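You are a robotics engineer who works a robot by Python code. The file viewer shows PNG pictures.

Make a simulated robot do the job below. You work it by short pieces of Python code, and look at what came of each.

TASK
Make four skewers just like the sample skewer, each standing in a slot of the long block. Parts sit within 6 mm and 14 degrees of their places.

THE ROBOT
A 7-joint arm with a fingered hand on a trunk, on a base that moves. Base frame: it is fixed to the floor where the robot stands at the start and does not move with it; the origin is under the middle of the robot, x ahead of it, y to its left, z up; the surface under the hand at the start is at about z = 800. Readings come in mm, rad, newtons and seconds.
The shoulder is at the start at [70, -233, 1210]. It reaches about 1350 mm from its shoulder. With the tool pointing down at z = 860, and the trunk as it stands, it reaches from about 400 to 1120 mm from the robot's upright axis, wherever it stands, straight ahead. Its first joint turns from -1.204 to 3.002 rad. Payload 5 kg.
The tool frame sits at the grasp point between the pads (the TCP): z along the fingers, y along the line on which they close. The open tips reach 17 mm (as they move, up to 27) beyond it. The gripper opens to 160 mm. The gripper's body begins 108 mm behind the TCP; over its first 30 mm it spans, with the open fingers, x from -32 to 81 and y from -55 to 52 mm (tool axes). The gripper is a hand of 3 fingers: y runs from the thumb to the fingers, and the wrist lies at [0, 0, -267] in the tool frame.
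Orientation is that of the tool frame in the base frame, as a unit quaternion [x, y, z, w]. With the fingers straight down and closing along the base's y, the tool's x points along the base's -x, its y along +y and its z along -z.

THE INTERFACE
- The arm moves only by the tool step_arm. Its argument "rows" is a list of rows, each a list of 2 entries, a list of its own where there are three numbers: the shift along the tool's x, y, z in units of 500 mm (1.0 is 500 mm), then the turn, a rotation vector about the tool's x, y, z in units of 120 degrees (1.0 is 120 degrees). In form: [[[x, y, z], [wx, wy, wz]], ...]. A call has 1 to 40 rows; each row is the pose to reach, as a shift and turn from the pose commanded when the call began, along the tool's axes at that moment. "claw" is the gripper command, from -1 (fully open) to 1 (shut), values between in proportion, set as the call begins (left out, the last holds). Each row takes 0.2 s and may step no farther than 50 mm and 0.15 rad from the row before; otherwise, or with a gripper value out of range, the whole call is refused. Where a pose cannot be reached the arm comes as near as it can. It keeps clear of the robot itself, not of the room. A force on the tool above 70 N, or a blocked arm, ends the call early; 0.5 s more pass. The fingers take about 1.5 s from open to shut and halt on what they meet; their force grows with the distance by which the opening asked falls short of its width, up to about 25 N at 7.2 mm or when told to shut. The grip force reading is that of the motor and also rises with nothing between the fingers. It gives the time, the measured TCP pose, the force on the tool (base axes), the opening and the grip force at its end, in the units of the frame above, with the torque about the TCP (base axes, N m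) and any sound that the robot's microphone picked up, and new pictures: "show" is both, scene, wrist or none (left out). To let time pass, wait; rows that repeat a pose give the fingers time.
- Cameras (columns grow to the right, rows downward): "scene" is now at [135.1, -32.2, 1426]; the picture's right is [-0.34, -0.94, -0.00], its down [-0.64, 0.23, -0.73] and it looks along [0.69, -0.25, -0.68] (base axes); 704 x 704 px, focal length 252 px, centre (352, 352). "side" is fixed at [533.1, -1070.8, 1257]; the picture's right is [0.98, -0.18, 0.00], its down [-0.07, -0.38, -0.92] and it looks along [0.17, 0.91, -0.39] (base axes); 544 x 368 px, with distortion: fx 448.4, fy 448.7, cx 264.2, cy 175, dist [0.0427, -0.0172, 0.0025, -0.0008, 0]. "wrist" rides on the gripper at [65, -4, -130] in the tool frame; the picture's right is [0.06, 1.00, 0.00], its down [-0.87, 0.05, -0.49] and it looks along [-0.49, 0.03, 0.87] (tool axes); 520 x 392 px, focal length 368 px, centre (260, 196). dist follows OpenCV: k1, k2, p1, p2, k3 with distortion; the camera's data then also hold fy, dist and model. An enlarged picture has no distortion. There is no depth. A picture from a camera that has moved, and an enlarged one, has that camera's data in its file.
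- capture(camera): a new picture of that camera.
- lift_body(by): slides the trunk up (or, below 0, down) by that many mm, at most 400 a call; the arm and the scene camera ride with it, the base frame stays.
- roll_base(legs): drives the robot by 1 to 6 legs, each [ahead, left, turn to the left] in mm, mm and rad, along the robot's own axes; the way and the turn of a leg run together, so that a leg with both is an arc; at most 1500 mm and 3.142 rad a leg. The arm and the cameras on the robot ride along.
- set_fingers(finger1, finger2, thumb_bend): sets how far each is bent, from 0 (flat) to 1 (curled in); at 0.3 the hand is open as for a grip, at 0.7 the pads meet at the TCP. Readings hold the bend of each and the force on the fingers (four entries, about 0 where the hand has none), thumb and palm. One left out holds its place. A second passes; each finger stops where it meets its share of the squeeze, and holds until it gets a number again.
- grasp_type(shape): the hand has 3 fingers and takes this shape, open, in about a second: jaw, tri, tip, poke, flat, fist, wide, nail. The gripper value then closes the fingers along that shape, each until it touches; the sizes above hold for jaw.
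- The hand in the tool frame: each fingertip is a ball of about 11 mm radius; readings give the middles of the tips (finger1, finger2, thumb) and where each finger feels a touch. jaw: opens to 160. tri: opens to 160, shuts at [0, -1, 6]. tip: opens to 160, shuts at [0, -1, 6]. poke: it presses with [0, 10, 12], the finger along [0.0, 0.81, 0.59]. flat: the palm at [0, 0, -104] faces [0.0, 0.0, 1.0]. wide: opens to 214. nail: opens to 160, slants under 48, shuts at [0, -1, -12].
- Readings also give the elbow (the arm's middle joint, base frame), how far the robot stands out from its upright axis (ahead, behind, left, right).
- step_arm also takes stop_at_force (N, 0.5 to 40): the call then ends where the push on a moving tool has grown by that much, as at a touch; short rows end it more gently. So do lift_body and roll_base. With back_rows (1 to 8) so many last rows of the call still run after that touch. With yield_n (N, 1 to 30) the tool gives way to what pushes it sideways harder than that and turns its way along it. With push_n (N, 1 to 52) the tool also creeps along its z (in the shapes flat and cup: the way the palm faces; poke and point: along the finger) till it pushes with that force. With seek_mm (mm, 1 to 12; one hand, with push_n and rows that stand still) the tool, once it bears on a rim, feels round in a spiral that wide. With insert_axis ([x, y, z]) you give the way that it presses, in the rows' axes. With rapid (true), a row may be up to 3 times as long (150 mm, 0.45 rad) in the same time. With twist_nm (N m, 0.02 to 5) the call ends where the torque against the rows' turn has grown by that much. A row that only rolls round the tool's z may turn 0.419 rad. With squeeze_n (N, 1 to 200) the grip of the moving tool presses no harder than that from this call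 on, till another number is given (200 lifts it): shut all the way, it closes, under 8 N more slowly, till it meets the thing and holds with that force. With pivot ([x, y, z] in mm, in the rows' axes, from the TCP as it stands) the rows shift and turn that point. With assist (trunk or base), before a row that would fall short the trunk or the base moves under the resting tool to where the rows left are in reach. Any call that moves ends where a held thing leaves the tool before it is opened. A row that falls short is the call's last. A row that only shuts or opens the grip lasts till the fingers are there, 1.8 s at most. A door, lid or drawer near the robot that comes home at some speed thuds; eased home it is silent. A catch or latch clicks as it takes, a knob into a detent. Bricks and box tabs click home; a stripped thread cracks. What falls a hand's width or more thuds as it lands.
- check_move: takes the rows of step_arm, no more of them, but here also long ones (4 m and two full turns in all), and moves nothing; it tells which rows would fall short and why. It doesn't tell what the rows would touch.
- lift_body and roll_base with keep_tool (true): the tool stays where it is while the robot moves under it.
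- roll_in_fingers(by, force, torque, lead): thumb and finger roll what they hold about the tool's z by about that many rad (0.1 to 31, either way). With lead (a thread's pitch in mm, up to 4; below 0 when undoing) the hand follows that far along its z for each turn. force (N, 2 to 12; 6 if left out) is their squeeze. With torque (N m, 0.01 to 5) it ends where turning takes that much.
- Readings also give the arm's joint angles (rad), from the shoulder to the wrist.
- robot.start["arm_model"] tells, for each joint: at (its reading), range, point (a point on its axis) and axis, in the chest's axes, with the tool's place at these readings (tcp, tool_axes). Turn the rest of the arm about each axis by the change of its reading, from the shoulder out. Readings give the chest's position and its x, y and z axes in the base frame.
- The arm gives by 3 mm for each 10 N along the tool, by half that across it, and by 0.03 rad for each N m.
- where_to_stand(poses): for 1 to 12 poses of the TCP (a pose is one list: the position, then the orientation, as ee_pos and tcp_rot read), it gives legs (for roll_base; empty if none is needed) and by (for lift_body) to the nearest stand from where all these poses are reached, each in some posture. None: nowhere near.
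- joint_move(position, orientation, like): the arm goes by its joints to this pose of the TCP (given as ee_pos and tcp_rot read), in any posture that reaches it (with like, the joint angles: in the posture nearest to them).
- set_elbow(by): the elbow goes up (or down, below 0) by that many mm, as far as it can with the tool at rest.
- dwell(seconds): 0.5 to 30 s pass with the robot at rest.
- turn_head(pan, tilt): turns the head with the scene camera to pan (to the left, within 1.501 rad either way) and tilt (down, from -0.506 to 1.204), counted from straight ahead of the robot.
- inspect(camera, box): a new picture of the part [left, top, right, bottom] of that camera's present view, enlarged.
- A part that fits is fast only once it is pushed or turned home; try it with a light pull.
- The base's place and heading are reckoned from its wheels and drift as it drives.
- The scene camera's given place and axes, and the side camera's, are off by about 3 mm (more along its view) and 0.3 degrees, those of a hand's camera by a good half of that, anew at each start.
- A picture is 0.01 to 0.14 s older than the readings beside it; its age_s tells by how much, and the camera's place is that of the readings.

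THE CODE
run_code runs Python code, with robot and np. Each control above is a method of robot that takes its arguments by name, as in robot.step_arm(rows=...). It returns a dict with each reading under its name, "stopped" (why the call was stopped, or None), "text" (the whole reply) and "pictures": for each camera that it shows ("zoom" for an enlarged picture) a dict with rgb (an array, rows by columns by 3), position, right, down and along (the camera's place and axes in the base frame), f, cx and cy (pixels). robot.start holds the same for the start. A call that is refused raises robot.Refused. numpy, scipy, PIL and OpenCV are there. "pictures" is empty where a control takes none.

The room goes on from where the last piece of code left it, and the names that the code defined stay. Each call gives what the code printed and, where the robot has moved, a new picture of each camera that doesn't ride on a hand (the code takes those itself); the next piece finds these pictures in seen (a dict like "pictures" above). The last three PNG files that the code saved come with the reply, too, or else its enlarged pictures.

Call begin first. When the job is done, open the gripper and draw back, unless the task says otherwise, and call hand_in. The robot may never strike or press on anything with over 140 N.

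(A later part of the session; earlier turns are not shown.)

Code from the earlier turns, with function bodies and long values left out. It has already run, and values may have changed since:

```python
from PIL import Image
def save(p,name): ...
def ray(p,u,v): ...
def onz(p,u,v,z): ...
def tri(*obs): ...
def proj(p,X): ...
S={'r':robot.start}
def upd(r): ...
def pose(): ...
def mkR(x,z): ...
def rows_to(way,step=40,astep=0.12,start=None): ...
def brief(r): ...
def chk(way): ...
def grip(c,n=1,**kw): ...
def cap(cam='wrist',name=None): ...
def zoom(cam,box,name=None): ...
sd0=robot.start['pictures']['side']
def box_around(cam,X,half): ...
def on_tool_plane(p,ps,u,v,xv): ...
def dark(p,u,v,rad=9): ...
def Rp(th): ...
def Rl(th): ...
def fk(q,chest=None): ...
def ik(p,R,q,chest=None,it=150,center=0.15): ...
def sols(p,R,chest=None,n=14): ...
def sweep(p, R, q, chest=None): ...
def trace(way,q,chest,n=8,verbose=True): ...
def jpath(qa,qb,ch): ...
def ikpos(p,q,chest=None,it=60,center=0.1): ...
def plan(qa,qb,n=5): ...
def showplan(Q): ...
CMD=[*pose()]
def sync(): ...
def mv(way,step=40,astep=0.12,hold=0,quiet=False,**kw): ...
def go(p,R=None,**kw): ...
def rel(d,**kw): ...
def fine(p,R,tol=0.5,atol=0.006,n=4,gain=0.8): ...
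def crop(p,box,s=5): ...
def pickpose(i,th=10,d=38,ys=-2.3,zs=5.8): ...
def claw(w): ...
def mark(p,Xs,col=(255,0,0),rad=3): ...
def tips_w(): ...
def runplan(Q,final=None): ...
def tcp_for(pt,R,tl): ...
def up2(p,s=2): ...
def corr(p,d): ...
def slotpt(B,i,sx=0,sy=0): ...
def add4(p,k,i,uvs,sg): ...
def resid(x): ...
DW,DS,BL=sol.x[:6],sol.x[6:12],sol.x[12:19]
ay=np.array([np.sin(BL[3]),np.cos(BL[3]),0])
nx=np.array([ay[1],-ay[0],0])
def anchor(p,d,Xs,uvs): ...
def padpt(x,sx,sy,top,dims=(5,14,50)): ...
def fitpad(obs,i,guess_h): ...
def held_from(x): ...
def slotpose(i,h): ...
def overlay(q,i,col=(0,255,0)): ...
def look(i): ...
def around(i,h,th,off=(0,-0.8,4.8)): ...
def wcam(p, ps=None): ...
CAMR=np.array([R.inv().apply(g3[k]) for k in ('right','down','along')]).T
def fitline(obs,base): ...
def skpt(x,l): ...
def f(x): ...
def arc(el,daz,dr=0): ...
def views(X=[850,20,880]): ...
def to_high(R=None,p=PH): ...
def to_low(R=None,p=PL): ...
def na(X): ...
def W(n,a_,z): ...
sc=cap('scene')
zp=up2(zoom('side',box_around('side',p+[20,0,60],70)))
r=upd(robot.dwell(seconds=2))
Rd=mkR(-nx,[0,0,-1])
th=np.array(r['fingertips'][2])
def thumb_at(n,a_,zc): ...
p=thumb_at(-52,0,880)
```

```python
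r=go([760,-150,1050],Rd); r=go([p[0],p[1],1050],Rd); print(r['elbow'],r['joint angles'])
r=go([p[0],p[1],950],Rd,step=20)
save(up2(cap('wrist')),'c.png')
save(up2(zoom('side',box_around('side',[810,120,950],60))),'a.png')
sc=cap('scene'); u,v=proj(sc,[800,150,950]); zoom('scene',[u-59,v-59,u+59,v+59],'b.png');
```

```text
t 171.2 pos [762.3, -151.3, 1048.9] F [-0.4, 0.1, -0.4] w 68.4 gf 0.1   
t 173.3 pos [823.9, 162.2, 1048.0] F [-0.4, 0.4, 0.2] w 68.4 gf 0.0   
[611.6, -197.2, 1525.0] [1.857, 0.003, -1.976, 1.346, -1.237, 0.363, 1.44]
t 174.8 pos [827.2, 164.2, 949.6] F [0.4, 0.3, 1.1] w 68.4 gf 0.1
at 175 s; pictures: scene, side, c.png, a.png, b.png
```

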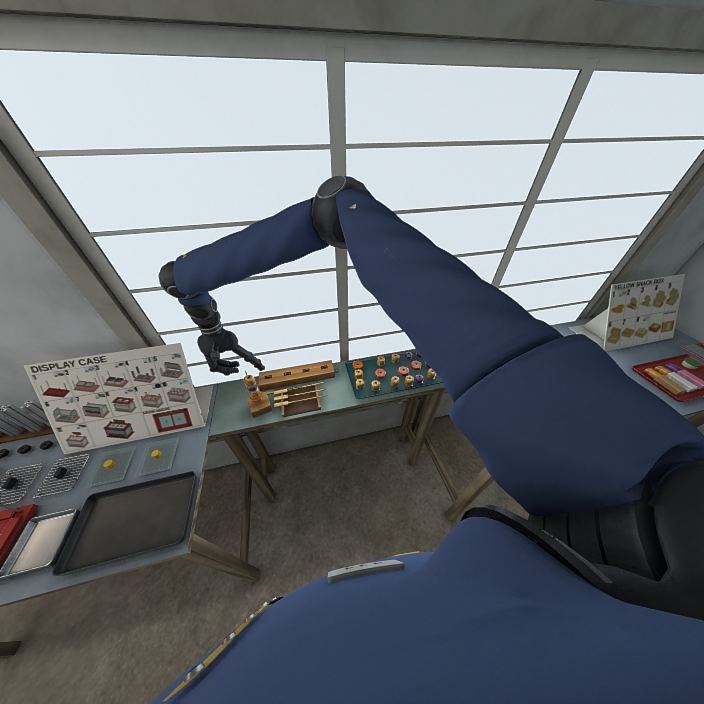

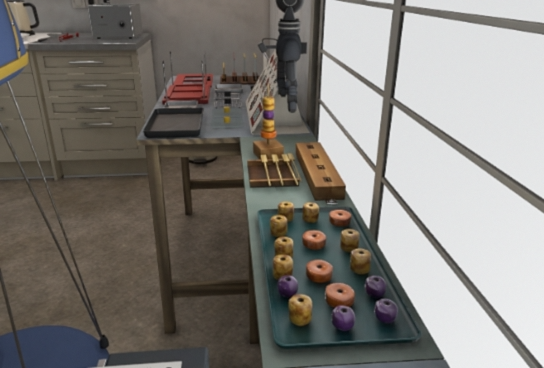

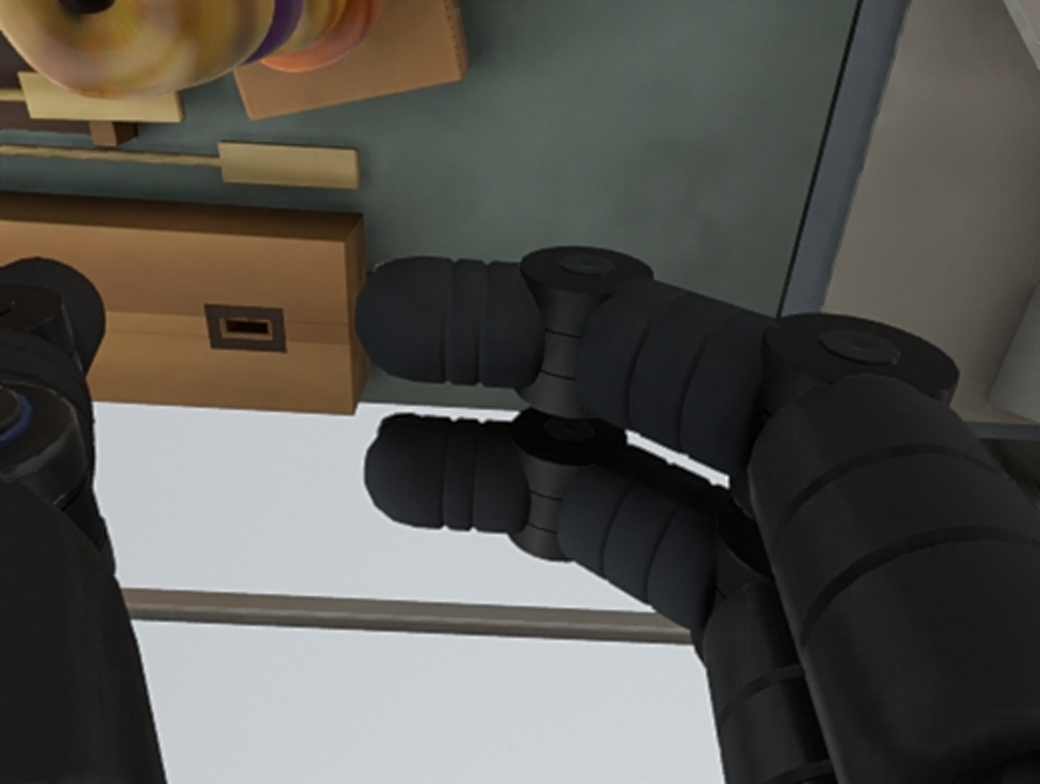

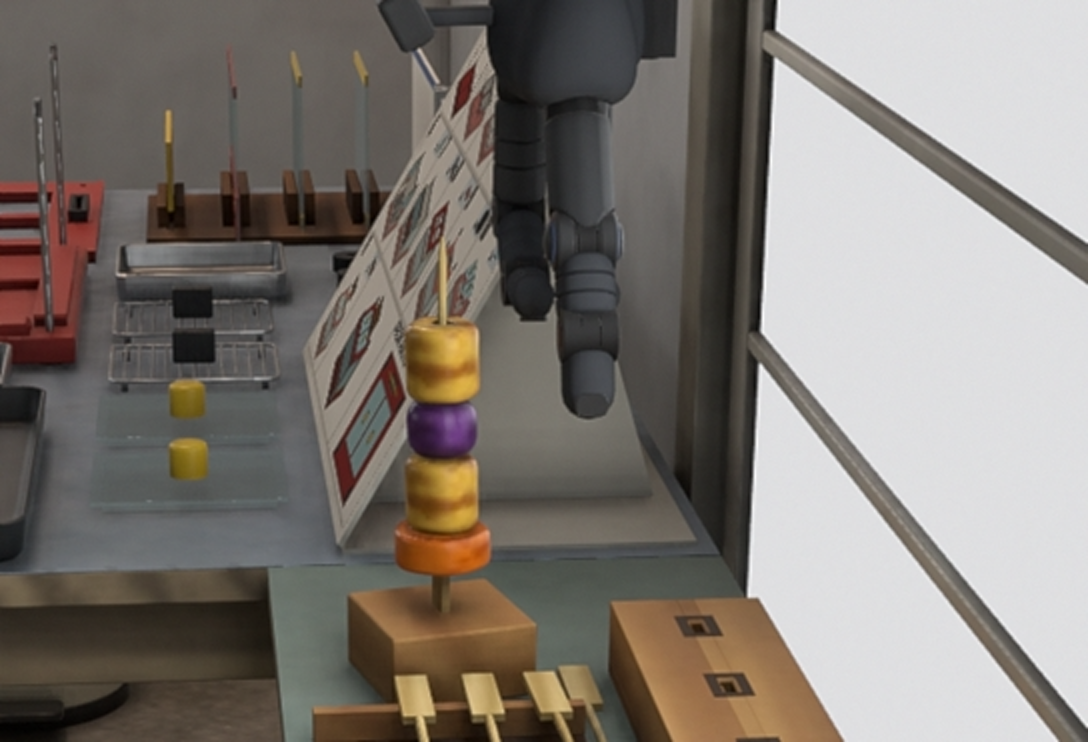

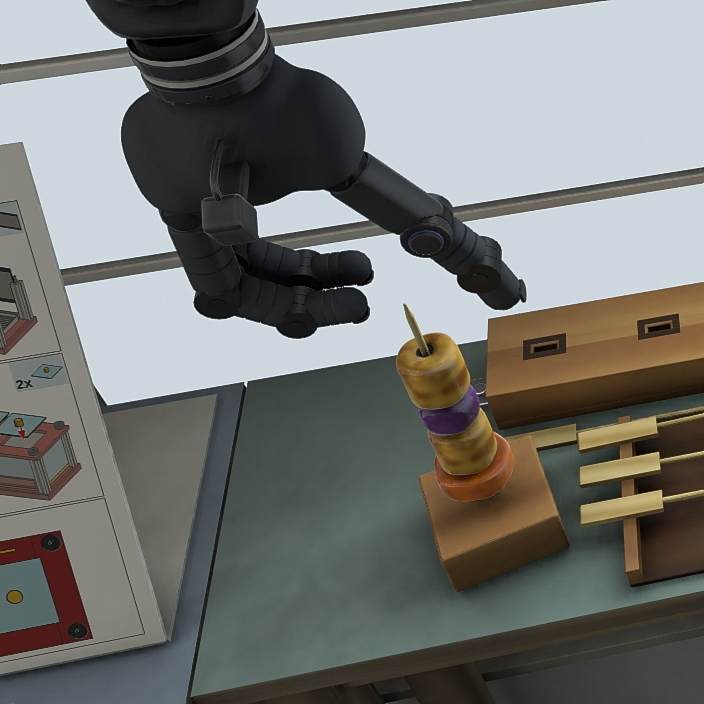

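```python
p=thumb_at(-52,0,850); go(p,Rd,step=15,stop_at_force=4); fine(p,Rd,tol=0.8)
r=rel([0,0,-38],step=3,stop_at_force=2.5)
print(r.get('touch'),r['finger forces'],r['fingertips'],na(tips_w()[2]))
save(up2(cap('wrist')),'c.png')
save(up2(zoom('side',box_around('side',[810,80,860],40))),'a.png')
```

```text
t 179.2 pos [827.3, 162.5, 853.7] F [-0.9, 0.6, 0.4] w 68.4 gf 0.0   
fine 3 err [-1.93 -0.15  0.8 ] [-0.23 -0.1  -0.1 ]
t 185.1 pos [826.0, 163.9, 819.6] F [0.7, -0.1, 0.5] w 68.3 gf 0.1 STOP: stopped in row 13: the force on the tool changed by as much as was asked; the commanded pose now lies on the row's line, as far along as the tool got 
[None, None, [0.0, -95.1, 14.3]] [0.0, 0.0, 0.0, 0.0, 0.6, 0.1] [[14.7, -15.9, -20.2], [-14.9, -16.4, -20.5], [0.5, -95.1, 3.2]] [-51.8  -0.4 816.4]
at 185 s; pictures: scene, side, c.png, a.png
```

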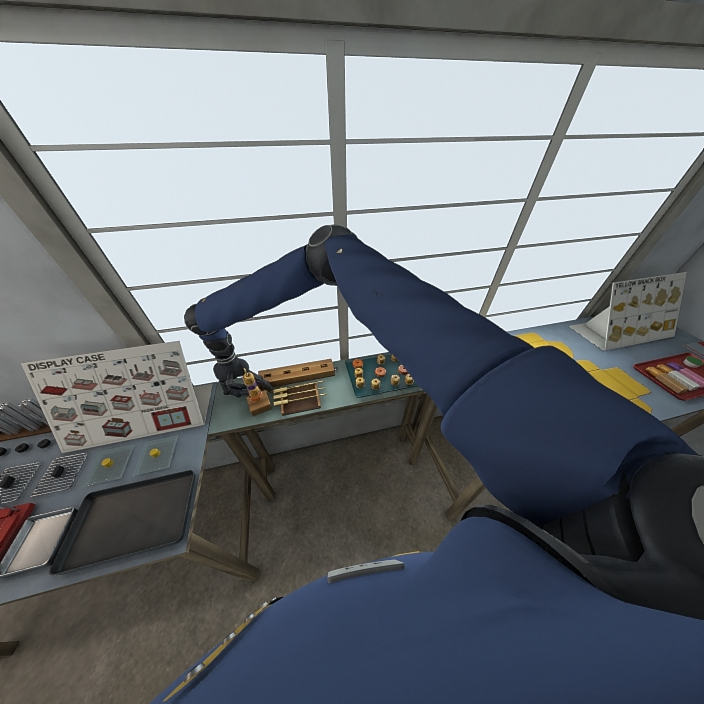

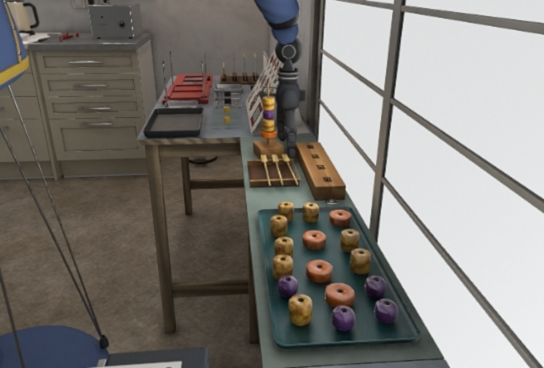

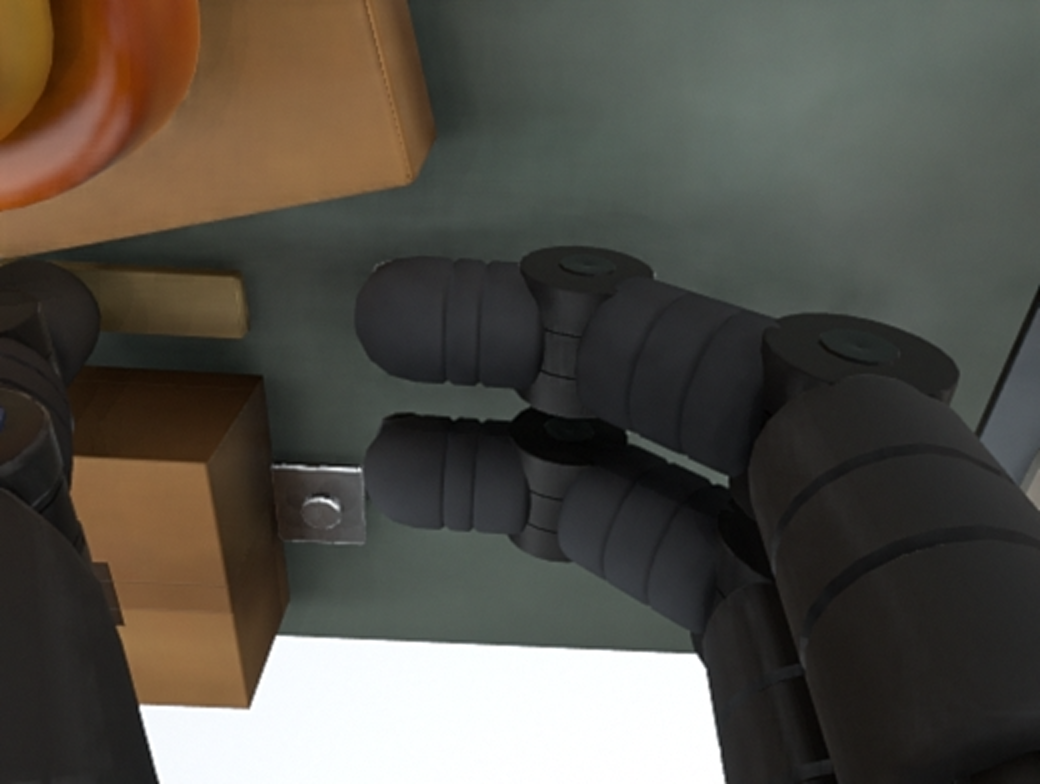

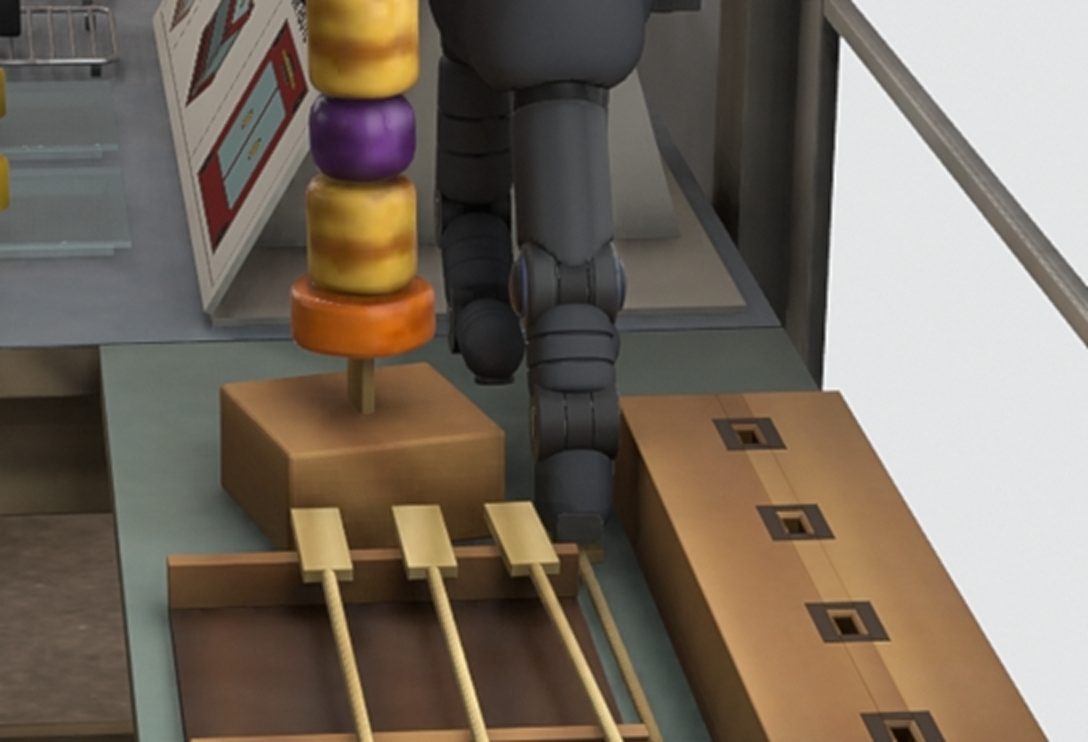

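```python
r=rel(ay*52,step=3,push_n=2.5)
sync()
print(r.get('touch'),r['finger forces'],r['fingertips'],na(tips_w()[2]))
save(up2(cap('wrist')),'c.png')
sc=cap('scene'); u,v=proj(sc,[820,170,920]); zoom('scene',[u-70,v-70,u+70,v+70],'b.png');
```

```text
t 189.1 pos [831.3, 215.6, 813.8] F [-0.3, -0.9, 2.7] w 70.4 gf 1.1   
[None, None, [-0.4, -97.9, 11.1]] [0.1, 0.1, 0.0, 0.0, 2.6, 0.1] [[14.7, -15.9, -20.2], [-14.9, -16.4, -20.5], [-0.2, -98.0, 0.4]] [-51.2  48.6 814. ]
at 189 s; pictures: scene, side, c.png, b.png
```

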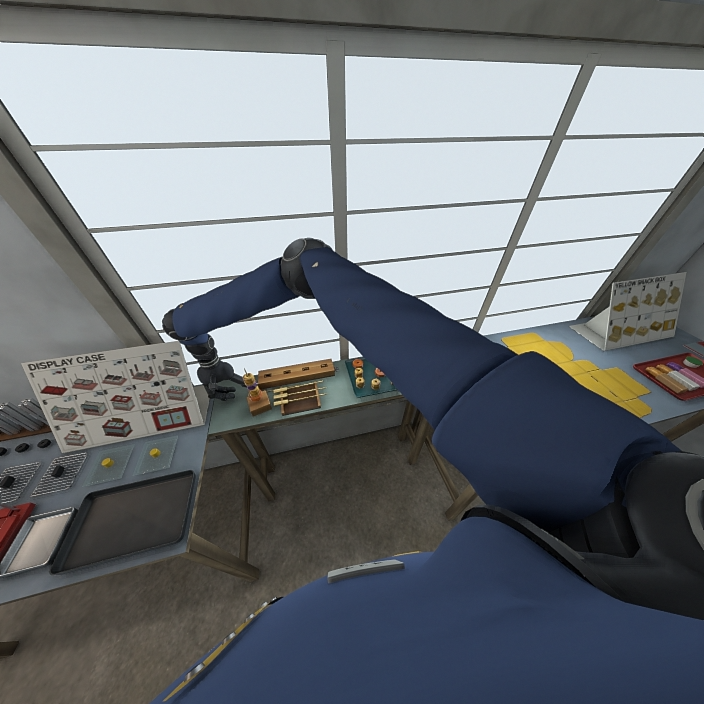

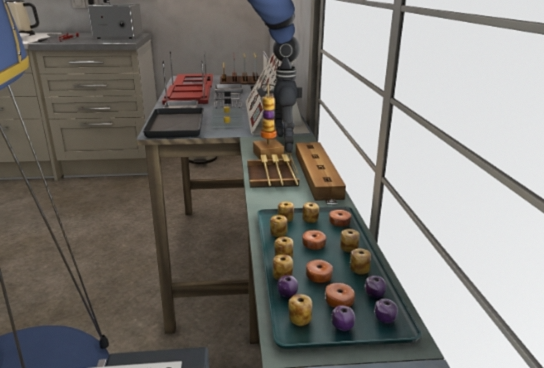

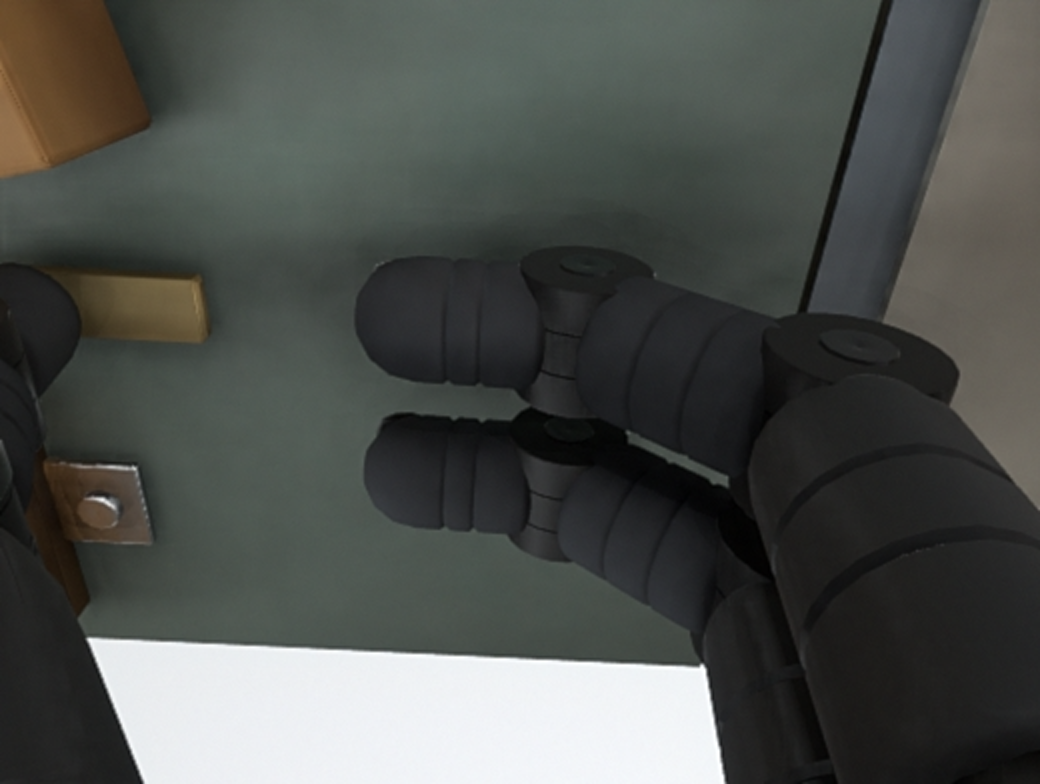

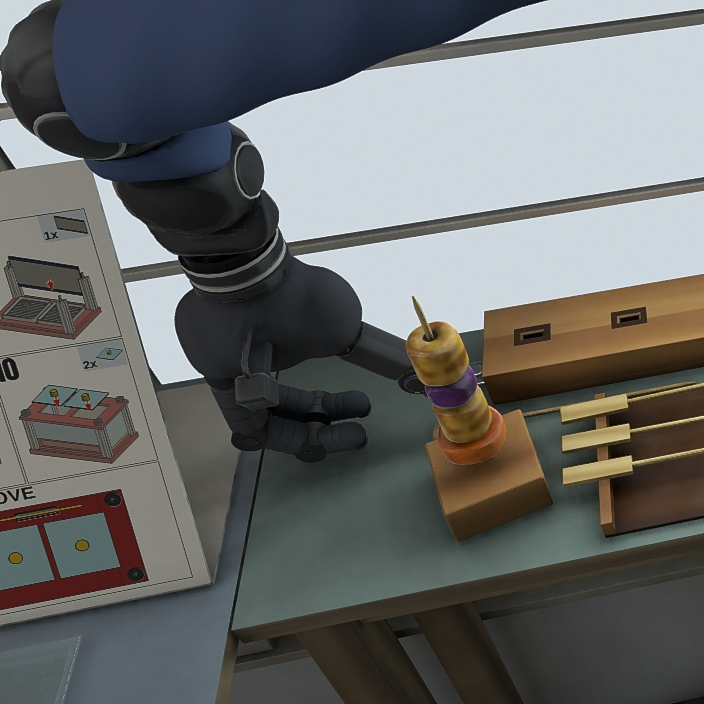

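```python
def drag(n,a0,dist):
    rel([0,0,22],step=8,quiet=True)
    p=thumb_at(n,a0,830); go(p,Rd,step=10,stop_at_force=4,quiet=True); fine(p,Rd,tol=1.0,n=3)
    r=rel([0,0,-18],step=3,stop_at_force=2.0)
    print(r.get('touch'),na(tips_w()[2]))
    r=rel(ay*dist,step=3,push_n=2.0); sync()
    print(r.get('touch'),r['finger forces'],na(tips_w()[2]))
drag(-51.5,-6,56)
f2=wcam(cap('wrist')); save(up2(f2),'c.png')
```

```text
fine 1 err [-0.1  -0.37  0.7 ] [-0.12 -0.11 -0.1 ]
t 195.8 pos [825.7, 158.1, 816.1] F [0.2, 0.2, 0.1] w 68.5 gf 0.3   
[None, None, [-1.6, -95.1, 11.7]] [-51.4  -6.4 814.7]
t 200.1 pos [831.3, 213.2, 812.2] F [-0.1, -0.2, 0.6] w 69.3 gf 1.0   
[None, None, [-2.3, -102.4, 9.3]] [0.0, 0.0, 0.0, 0.0, 1.0, 0.1] [-51.1  46.7 814.7]
at 200 s; pictures: scene, side, c.png
```

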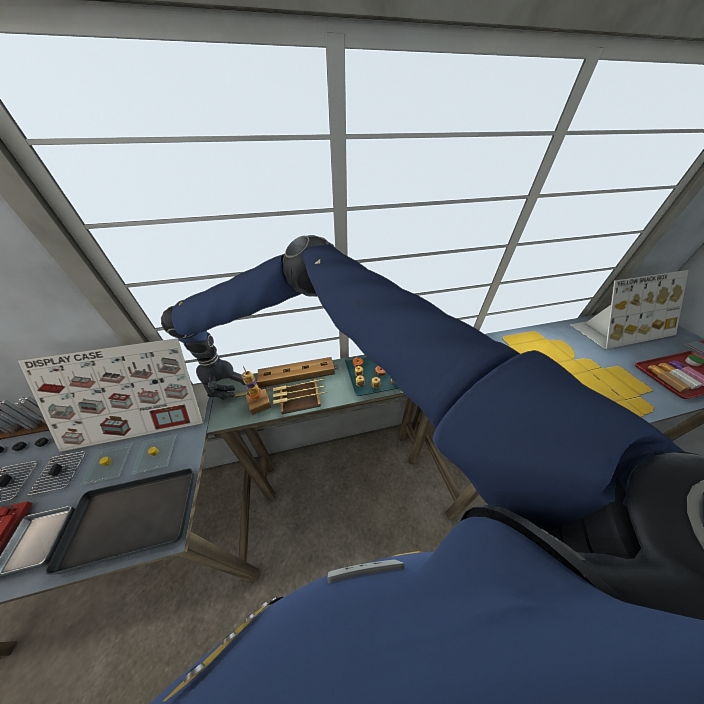

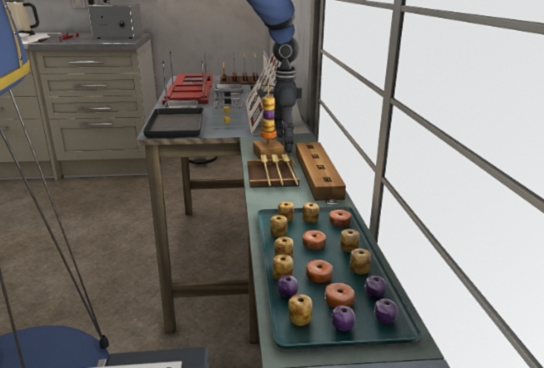

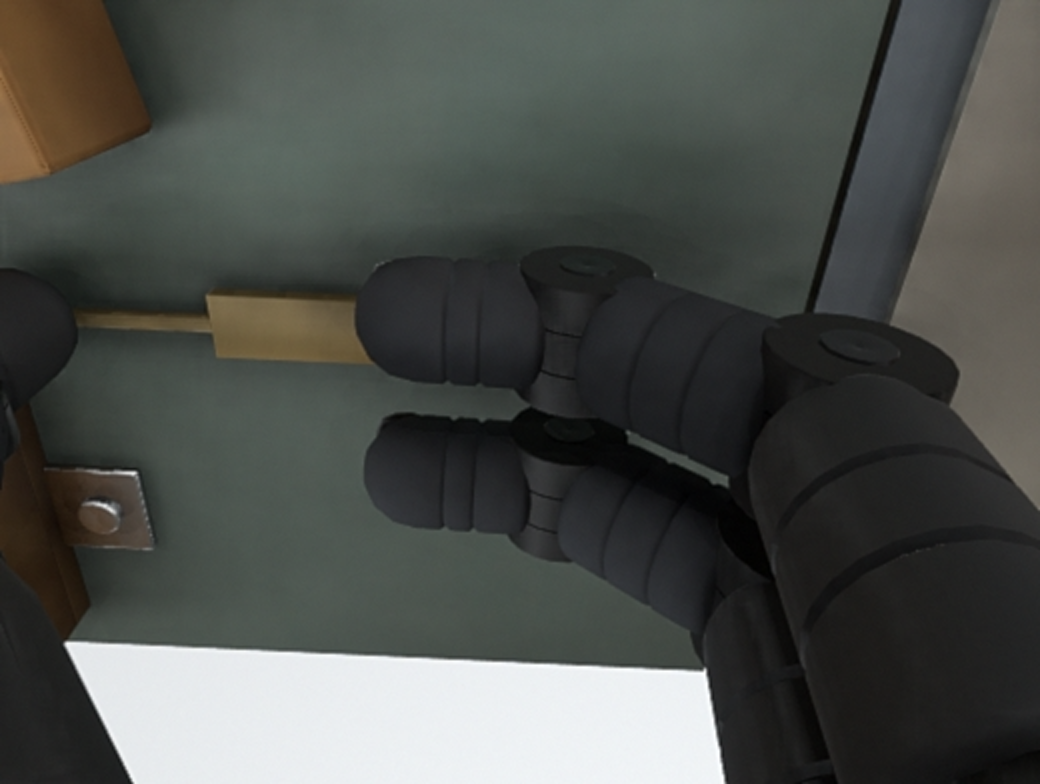

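```python
q=corr(up2(f2),DW); X=onz(q,212,325,804); print(na(X), S['r']['chest position'])
drag(-49.5,-8,58)
rel([0,0,60],step=10)
f2=wcam(cap('wrist')); save(up2(f2),'c.png')
sc=cap('scene'); u,v=proj(sc,[820,170,900]); zoom('scene',[u-59,v-59,u+59,v+59],'b.png');
```

```text
[-48.4  83.2 804. ] [6.5, -0.9, 1361.2]
fine 2 err [-0.99  0.05  0.6 ] [ 0.   0.  -0.1]
t 207.3 pos [826.6, 153.2, 816.1] F [-0.7, 0.7, 0.4] w 68.4 gf 0.0   
None [-49.6 -11.9 817.7]
t 211.7 pos [831.4, 213.4, 811.7] F [-0.5, -0.4, 1.6] w 69.9 gf 0.4   
[None, None, [-5.5, -107.0, 8.1]] [0.0, 0.0, 0.0, 0.0, 1.7, 0.1] [-49.8  46.6 814.9]
t 213.4 pos [832.9, 211.1, 872.9] F [-0.6, 0.6, 0.4] w 68.8 gf 0.1
at 213 s; pictures: scene, side, c.png, b.png
```

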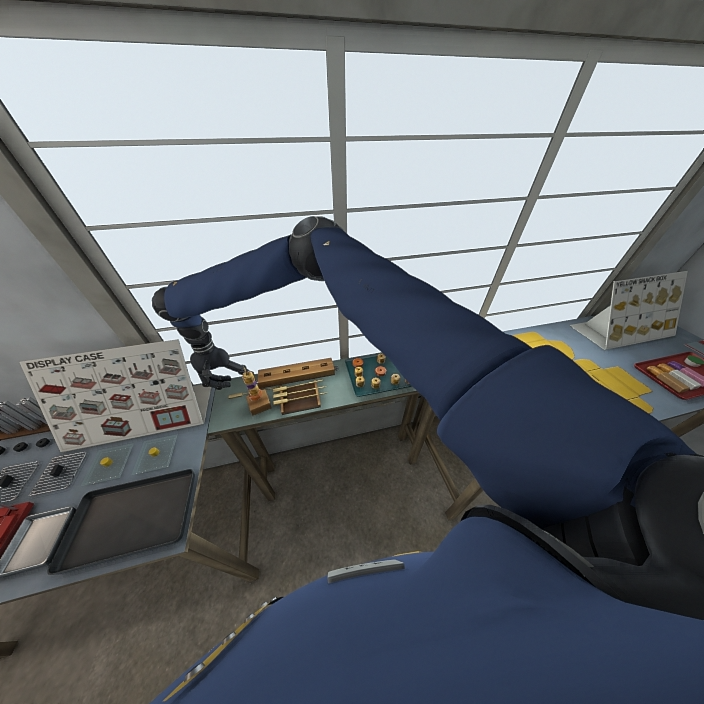

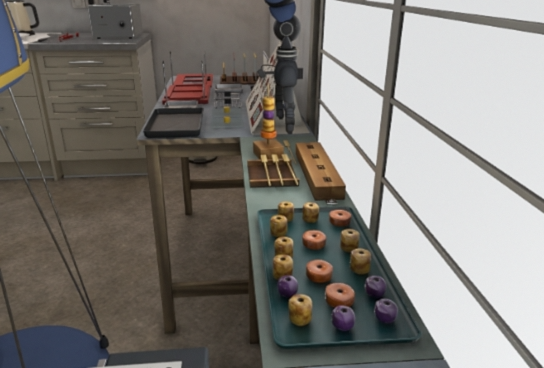

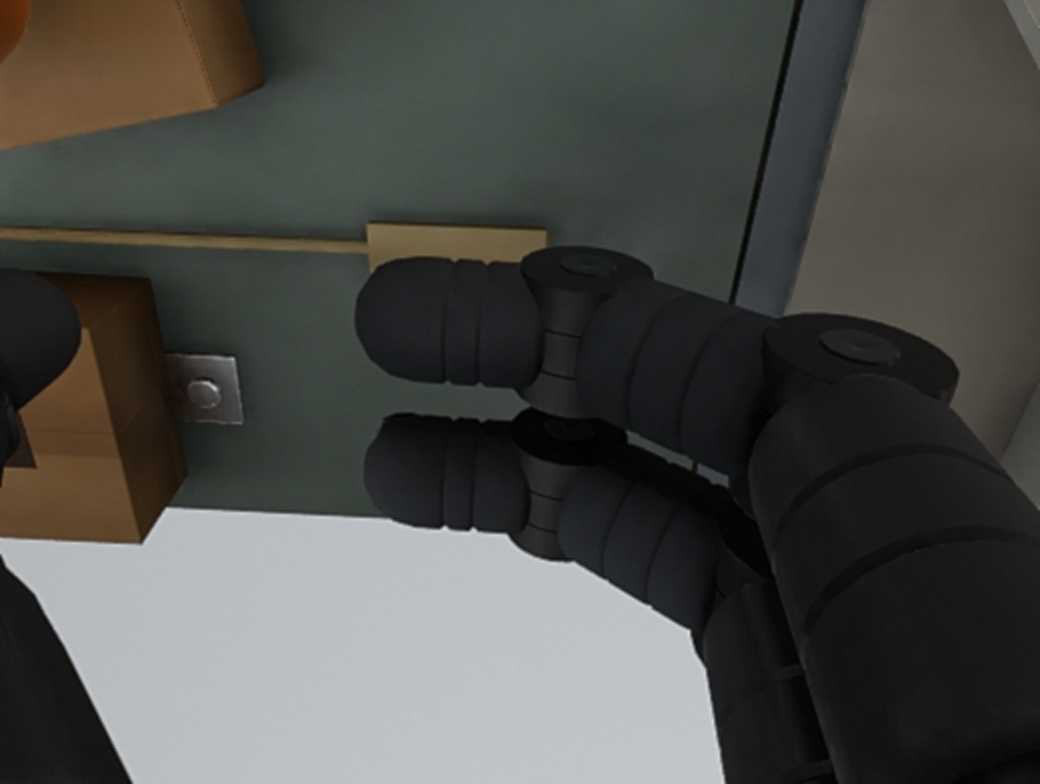

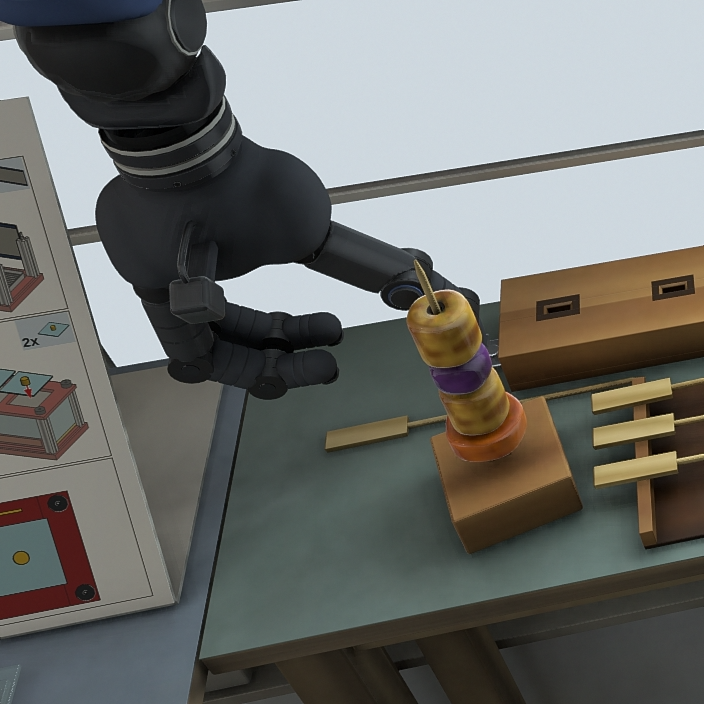

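```python
q=corr(up2(f2),DW)
for uv,z in [((368,224),805),((546,231),805),((366,246),802.5),((5,234),802.3),((219,106),835.5),((150,280),800),((140,543),835.5)]: print(uv,na(onz(q,*uv,z)))
```

```text
(368, 224) [-51.4 102.5 805. ]
(546, 231) [-52.8 151.2 805. ]
(366, 246) [-44.2 101.3 802.5]
(5, 234) [-40.6   0.7 802.3]
(219, 106) [-84.5  77.3 835.5]
(150, 280) [-28.7  37.5 800. ]
(140, 543) [ 40.2  37.9 835.5]
at 213 s; pictures: none, as the robot has not moved
```

```python
f3=cap('wrist'); P,R=pose()
print(R.inv().apply(f3['position']-P),np.array([R.inv().apply(f3[k]) for k in ('right','down','along')]).T*100,CAMR*100)
for q in (up2(f3),corr(up2(f3),DW),up2(f2)):
    print([na(onz(q,*uv,z)) for uv,z in [((219,106),835.5),((150,280),800),((140,543),835.5),((91,330),835.5),((186,476),800),((36,467),835.5)]])
```

```text
[  66.7    -4.89 -127.46] [[  6.15 -86.95 -49.01]
 [ 99.81   5.27   3.18]
 [ -0.19 -49.11  87.11]] [[  6.38 -86.89 -49.09]
 [ 99.8    5.59   3.09]
 [  0.06 -49.19  87.06]]
[array([-88.3,  75.6, 835.5]), array([-33.5,  36. , 800. ]), array([ 34. ,  36.3, 835.5]), array([-34. ,  37.1, 835.5]), array([ 35.8,  35.4, 800. ]), array([  8.5,  13.1, 835.5])]
[array([-87. ,  77.8, 835.5]), array([-32. ,  38.4, 800. ]), array([ 35.4,  38.8, 835.5]), array([-32.6,  39.5, 835.5]), array([ 37.4,  37.9, 800. ]), array([ 10. ,  15.6, 835.5])]
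[array([-85.9,  75.1, 835.5]), array([-30.2,  35.1, 800. ]), array([ 38.8,  35.4, 835.5]), array([-30.5,  36.1, 835.5]), array([ 40.2,  34.6, 800. ]), array([ 13. ,  11.6, 835.5])]
at 213 s; pictures: none, as the robot has not moved
```

```python
print(pose()[0])
for k in range(3):
    r=upd(robot.dwell(seconds=0.5)); f3=cap('wrist'); P,R=pose(); print(P,R.inv().apply(f3['position']-P),r['chest position'])
q=up2(f3); save(q,'a.png')
print([na(onz(q,*uv,z)) for uv,z in [((140,543),835.5),((91,330),835.5),((368,224),805),((546,231),805),((366,246),802.5),((5,234),802.3)]])
```

```text
[832.9 211.1 872.9]
[832.9 211.1 873.1] [  66.7    -4.89 -127.36] [7.2, -1.2, 1365.1]
[833.  211.1 873. ] [  66.7    -4.89 -127.46] [7.3, -1.2, 1365.1]
[832.9 211.1 873. ] [  66.6    -4.88 -127.36] [7.3, -1.2, 1365.1]
[array([ 34. ,  36.4, 835.5]), array([-34. ,  37.2, 835.5]), array([-55.5, 100.2, 805. ]), array([-56.6, 148.4, 805. ]), array([-48.5,  99. , 802.5]), array([-45.5,  -0.3, 802.3])]
at 215 s; pictures: scene, side, a.png
```

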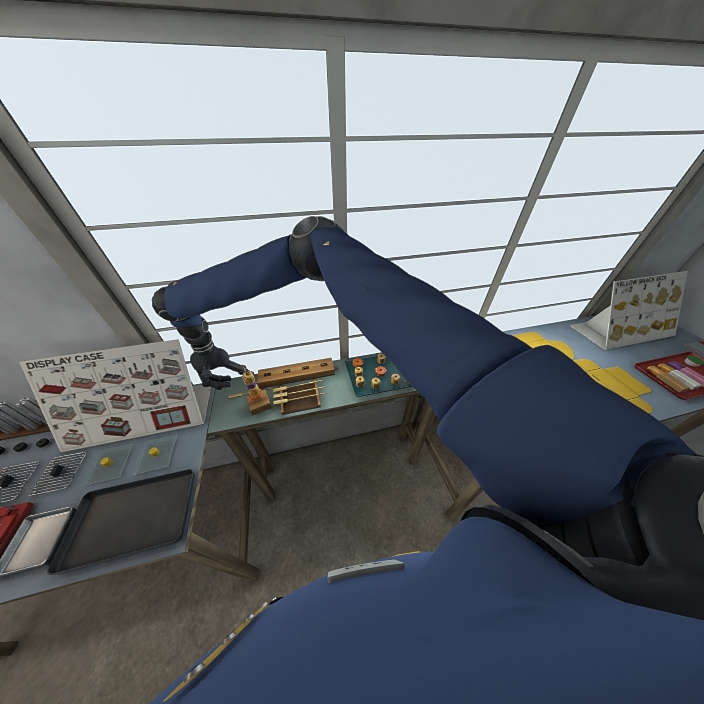

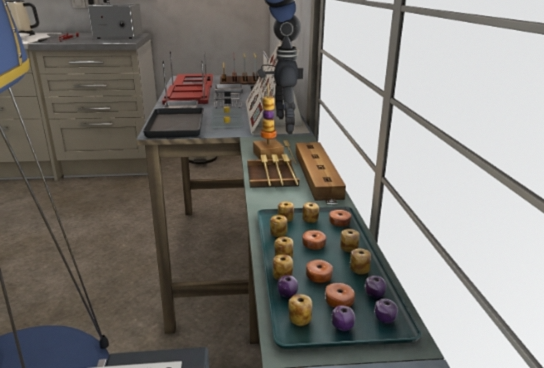

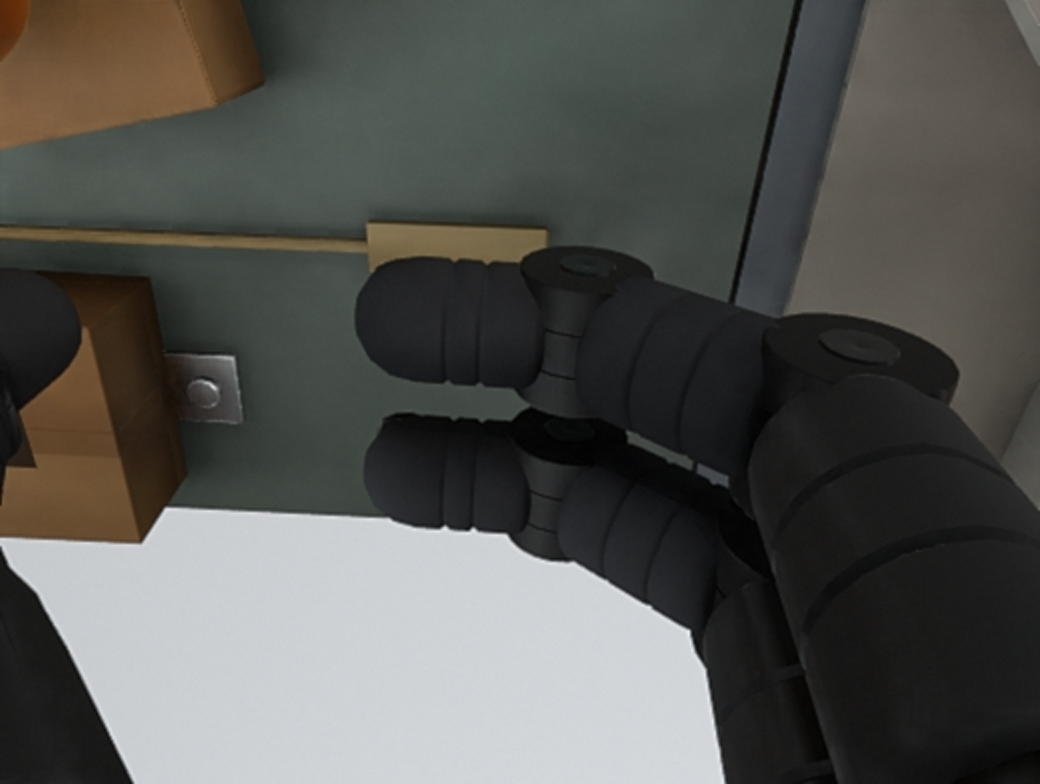

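```python
r=go([CMD[0][0]-3,CMD[0][1]-35,1050],Rd,step=25)
r=go([760,-120,1050],Rd); r=upd(robot.grasp_type(shape='jaw')); r=grip(claw(10),n=3,squeeze_n=15)
def hover(i):
    pp,RR=pickpose(i,ys=-3.0,zs=5.8); ph=pp-RR.apply([0,0,25])
    go(ph+[0,-40,110],RR); go(ph+[0,0,25],RR,step=25); go(ph,RR,step=10,hold=1); fine(ph,RR,tol=1.2,n=2,gain=0.6)
    wz=zoom('wrist',[150,70,390,250],'a.png')
    zoom('side',box_around('side',pp+[10,0,10],31),'b.png'); print(S['r']['fingertips'])
    return pp,RR,wz
pp,RR,wz=hover(2)
```

```text
t 216.9 pos [829.4, 173.7, 1048.8] F [0.4, 0.2, 0.5] w 68.7 gf 0.0   
t 219.1 pos [761.8, -122.6, 1047.0] F [0.7, 0.1, 0.4] w 68.7 gf 0.1   
t 223.2 pos [760.6, -123.2, 1046.6] F [-0.1, 1.1, 0.3] w 9.3 gf 0.0   
t 226.6 pos [720.6, -70.9, 957.4] F [0.5, 0.1, 0.3] w 9.3 gf 0.1   
t 227.9 pos [722.0, -31.7, 871.1] F [0.1, -0.3, -0.7] w 9.3 gf 0.1   
t 229.0 pos [720.4, -30.4, 846.3] F [-0.1, 0.3, -0.7] w 9.3 gf 0.1   
fine 1 err [0.04 0.91 0.51] [-0.29  0.08 -0.07]
[[14.6, 14.7, 6.6], [-15.0, 15.3, 5.6], [0.2, -17.3, 4.4]]
at 230 s; pictures: scene, side, a.png, b.png
```

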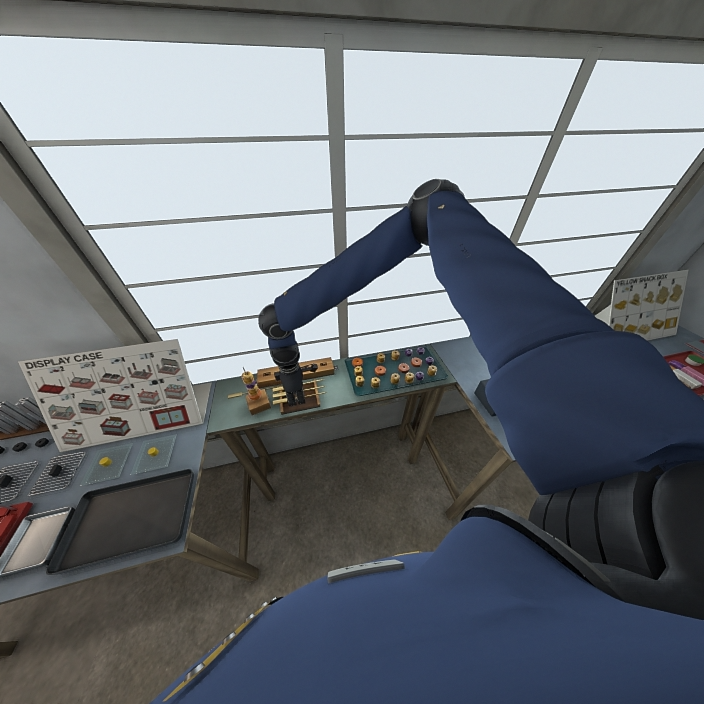

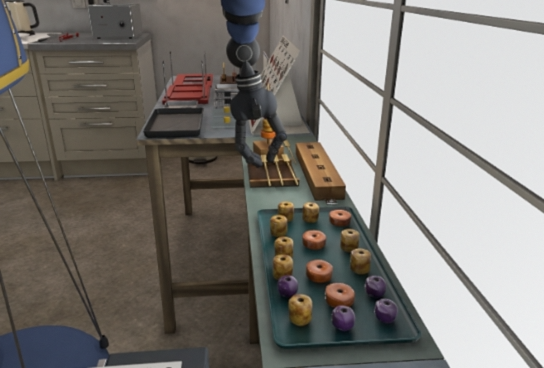

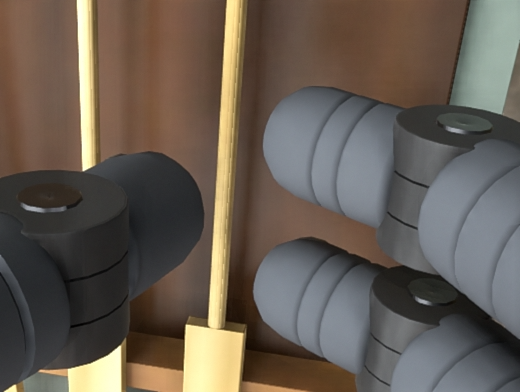

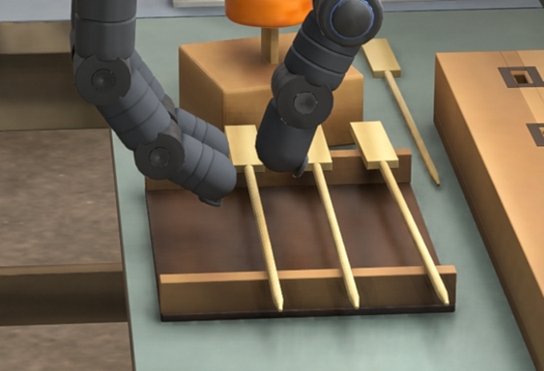

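```python
def watch(n=3,dt=1.0):
    for k in range(n):
        r=upd(robot.dwell(seconds=dt)); t=r.get('touch')
        print('  touch',t,'mean z',None if (not t or None in t) else round(np.mean([x[2] for x in t]),2),'w',r['width'],r['finger forces'][:5:1],r['ft_force'])
r=rel(pp-pose()[0]+[0.4,0,0],step=4,stop_at_force=3,hold=1)
print(pp-pose()[0], r.get('touch'))
wz=zoom('wrist',[150,70,390,250],'a.png')
r=grip(1,n=3,squeeze_n=12); watch(3)
g0=cap('wrist','c.png')
sz=zoom('side',box_around('side',pp+[10,0,10],31),'b.png')
```

```text
t 231.6 pos [726.2, -27.9, 825.3] F [0.7, -1.0, 0.2] w 9.3 gf 0.0   
[-1.13 -0.39 -0.61] None
t 232.6 pos [726.3, -28.0, 825.2] F [-0.3, 0.2, 0.5] w 0.3 gf 12.0   
  touch [[15.2, 1.6, 4.7], [-15.1, 2.3, 4.7], [-0.2, -2.3, 4.4]] mean z 4.6 w 0.4 [5.7, 5.3, 0.1, 0.0, 11.0] [-0.3, 0.5, -0.1]
  touch [[14.5, 2.1, 3.9], [-15.0, 3.4, 5.0], [0.1, -2.2, 5.5]] mean z 4.8 w 0.4 [5.7, 5.3, 0.0, 0.1, 10.9] [-1.0, -0.1, -0.2]
  touch [[13.9, 2.0, 5.1], [-15.3, 2.4, 5.6], [-0.2, -2.0, 5.7]] mean z 5.47 w 0.4 [5.7, 5.2, 0.0, 0.0, 10.9] [-0.2, -0.7, -0.1]
at 236 s; pictures: scene, side, a.png, c.png, b.png
```

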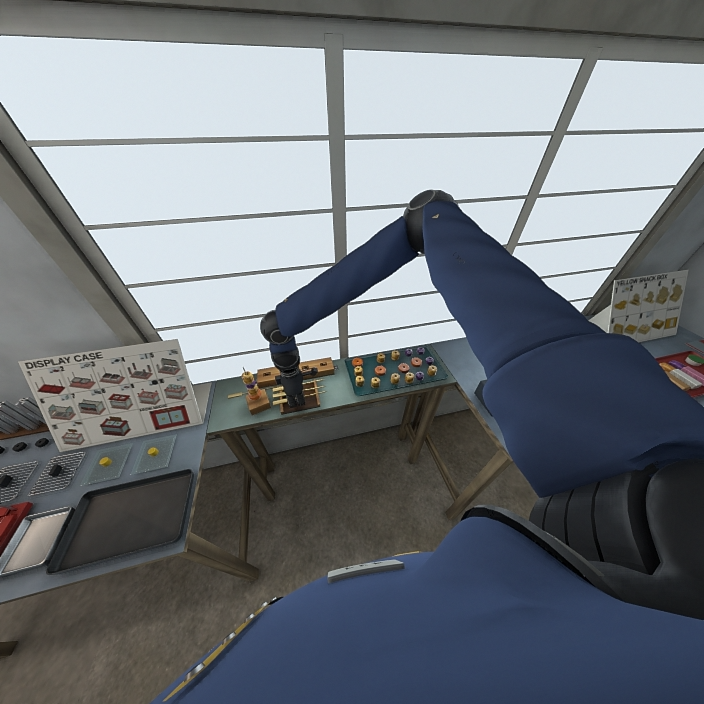

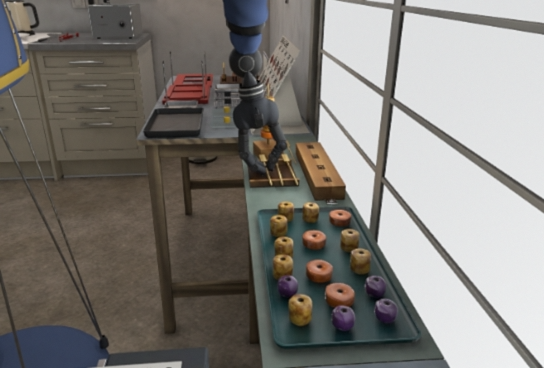

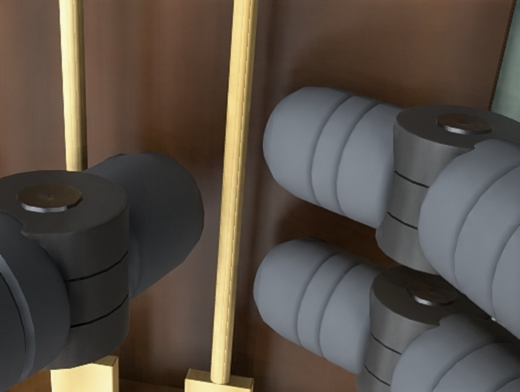

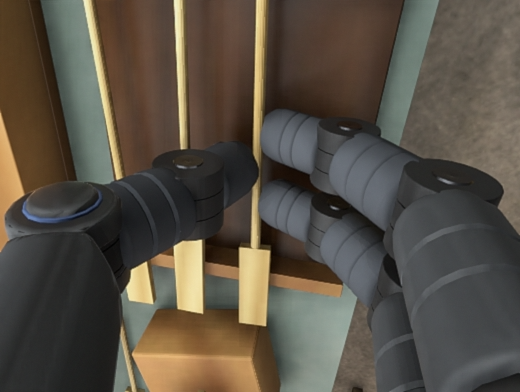

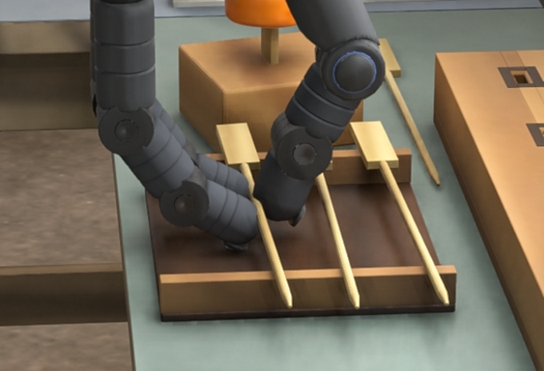

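```python
rel([-1,0,8],step=4)
ga=zoom('wrist',[190,215,320,335])
watch(3,2.0)
gb=zoom('wrist',[190,215,320,335])
Image.fromarray(np.hstack([ga['rgb'],gb['rgb']]).astype(np.uint8)).save('a.png')
```

```text
t 236.5 pos [724.6, -27.7, 833.5] F [-0.6, 0.8, -0.2] w 0.4 gf 12.2   
  touch [[14.7, 2.0, 4.8], [-15.2, 3.5, 4.9], [0.1, -1.5, 4.7]] mean z 4.8 w 0.4 [5.7, 5.1, 0.0, 0.0, 10.8] [0.3, 0.6, -0.1]
  touch [[14.6, 2.2, 5.3], [-15.6, 2.3, 5.4], [-0.4, -1.8, 5.3]] mean z 5.33 w 0.4 [5.7, 5.3, 0.1, 0.1, 10.9] [-0.1, 0.2, 0.1]
  touch [[15.0, 2.3, 5.4], [-14.5, 3.3, 4.9], [0.1, -2.0, 4.7]] mean z 5.0 w 0.4 [5.7, 5.2, 0.0, 0.0, 10.9] [-0.5, -1.0, 1.0]
at 243 s; pictures: scene, side, a.png
```

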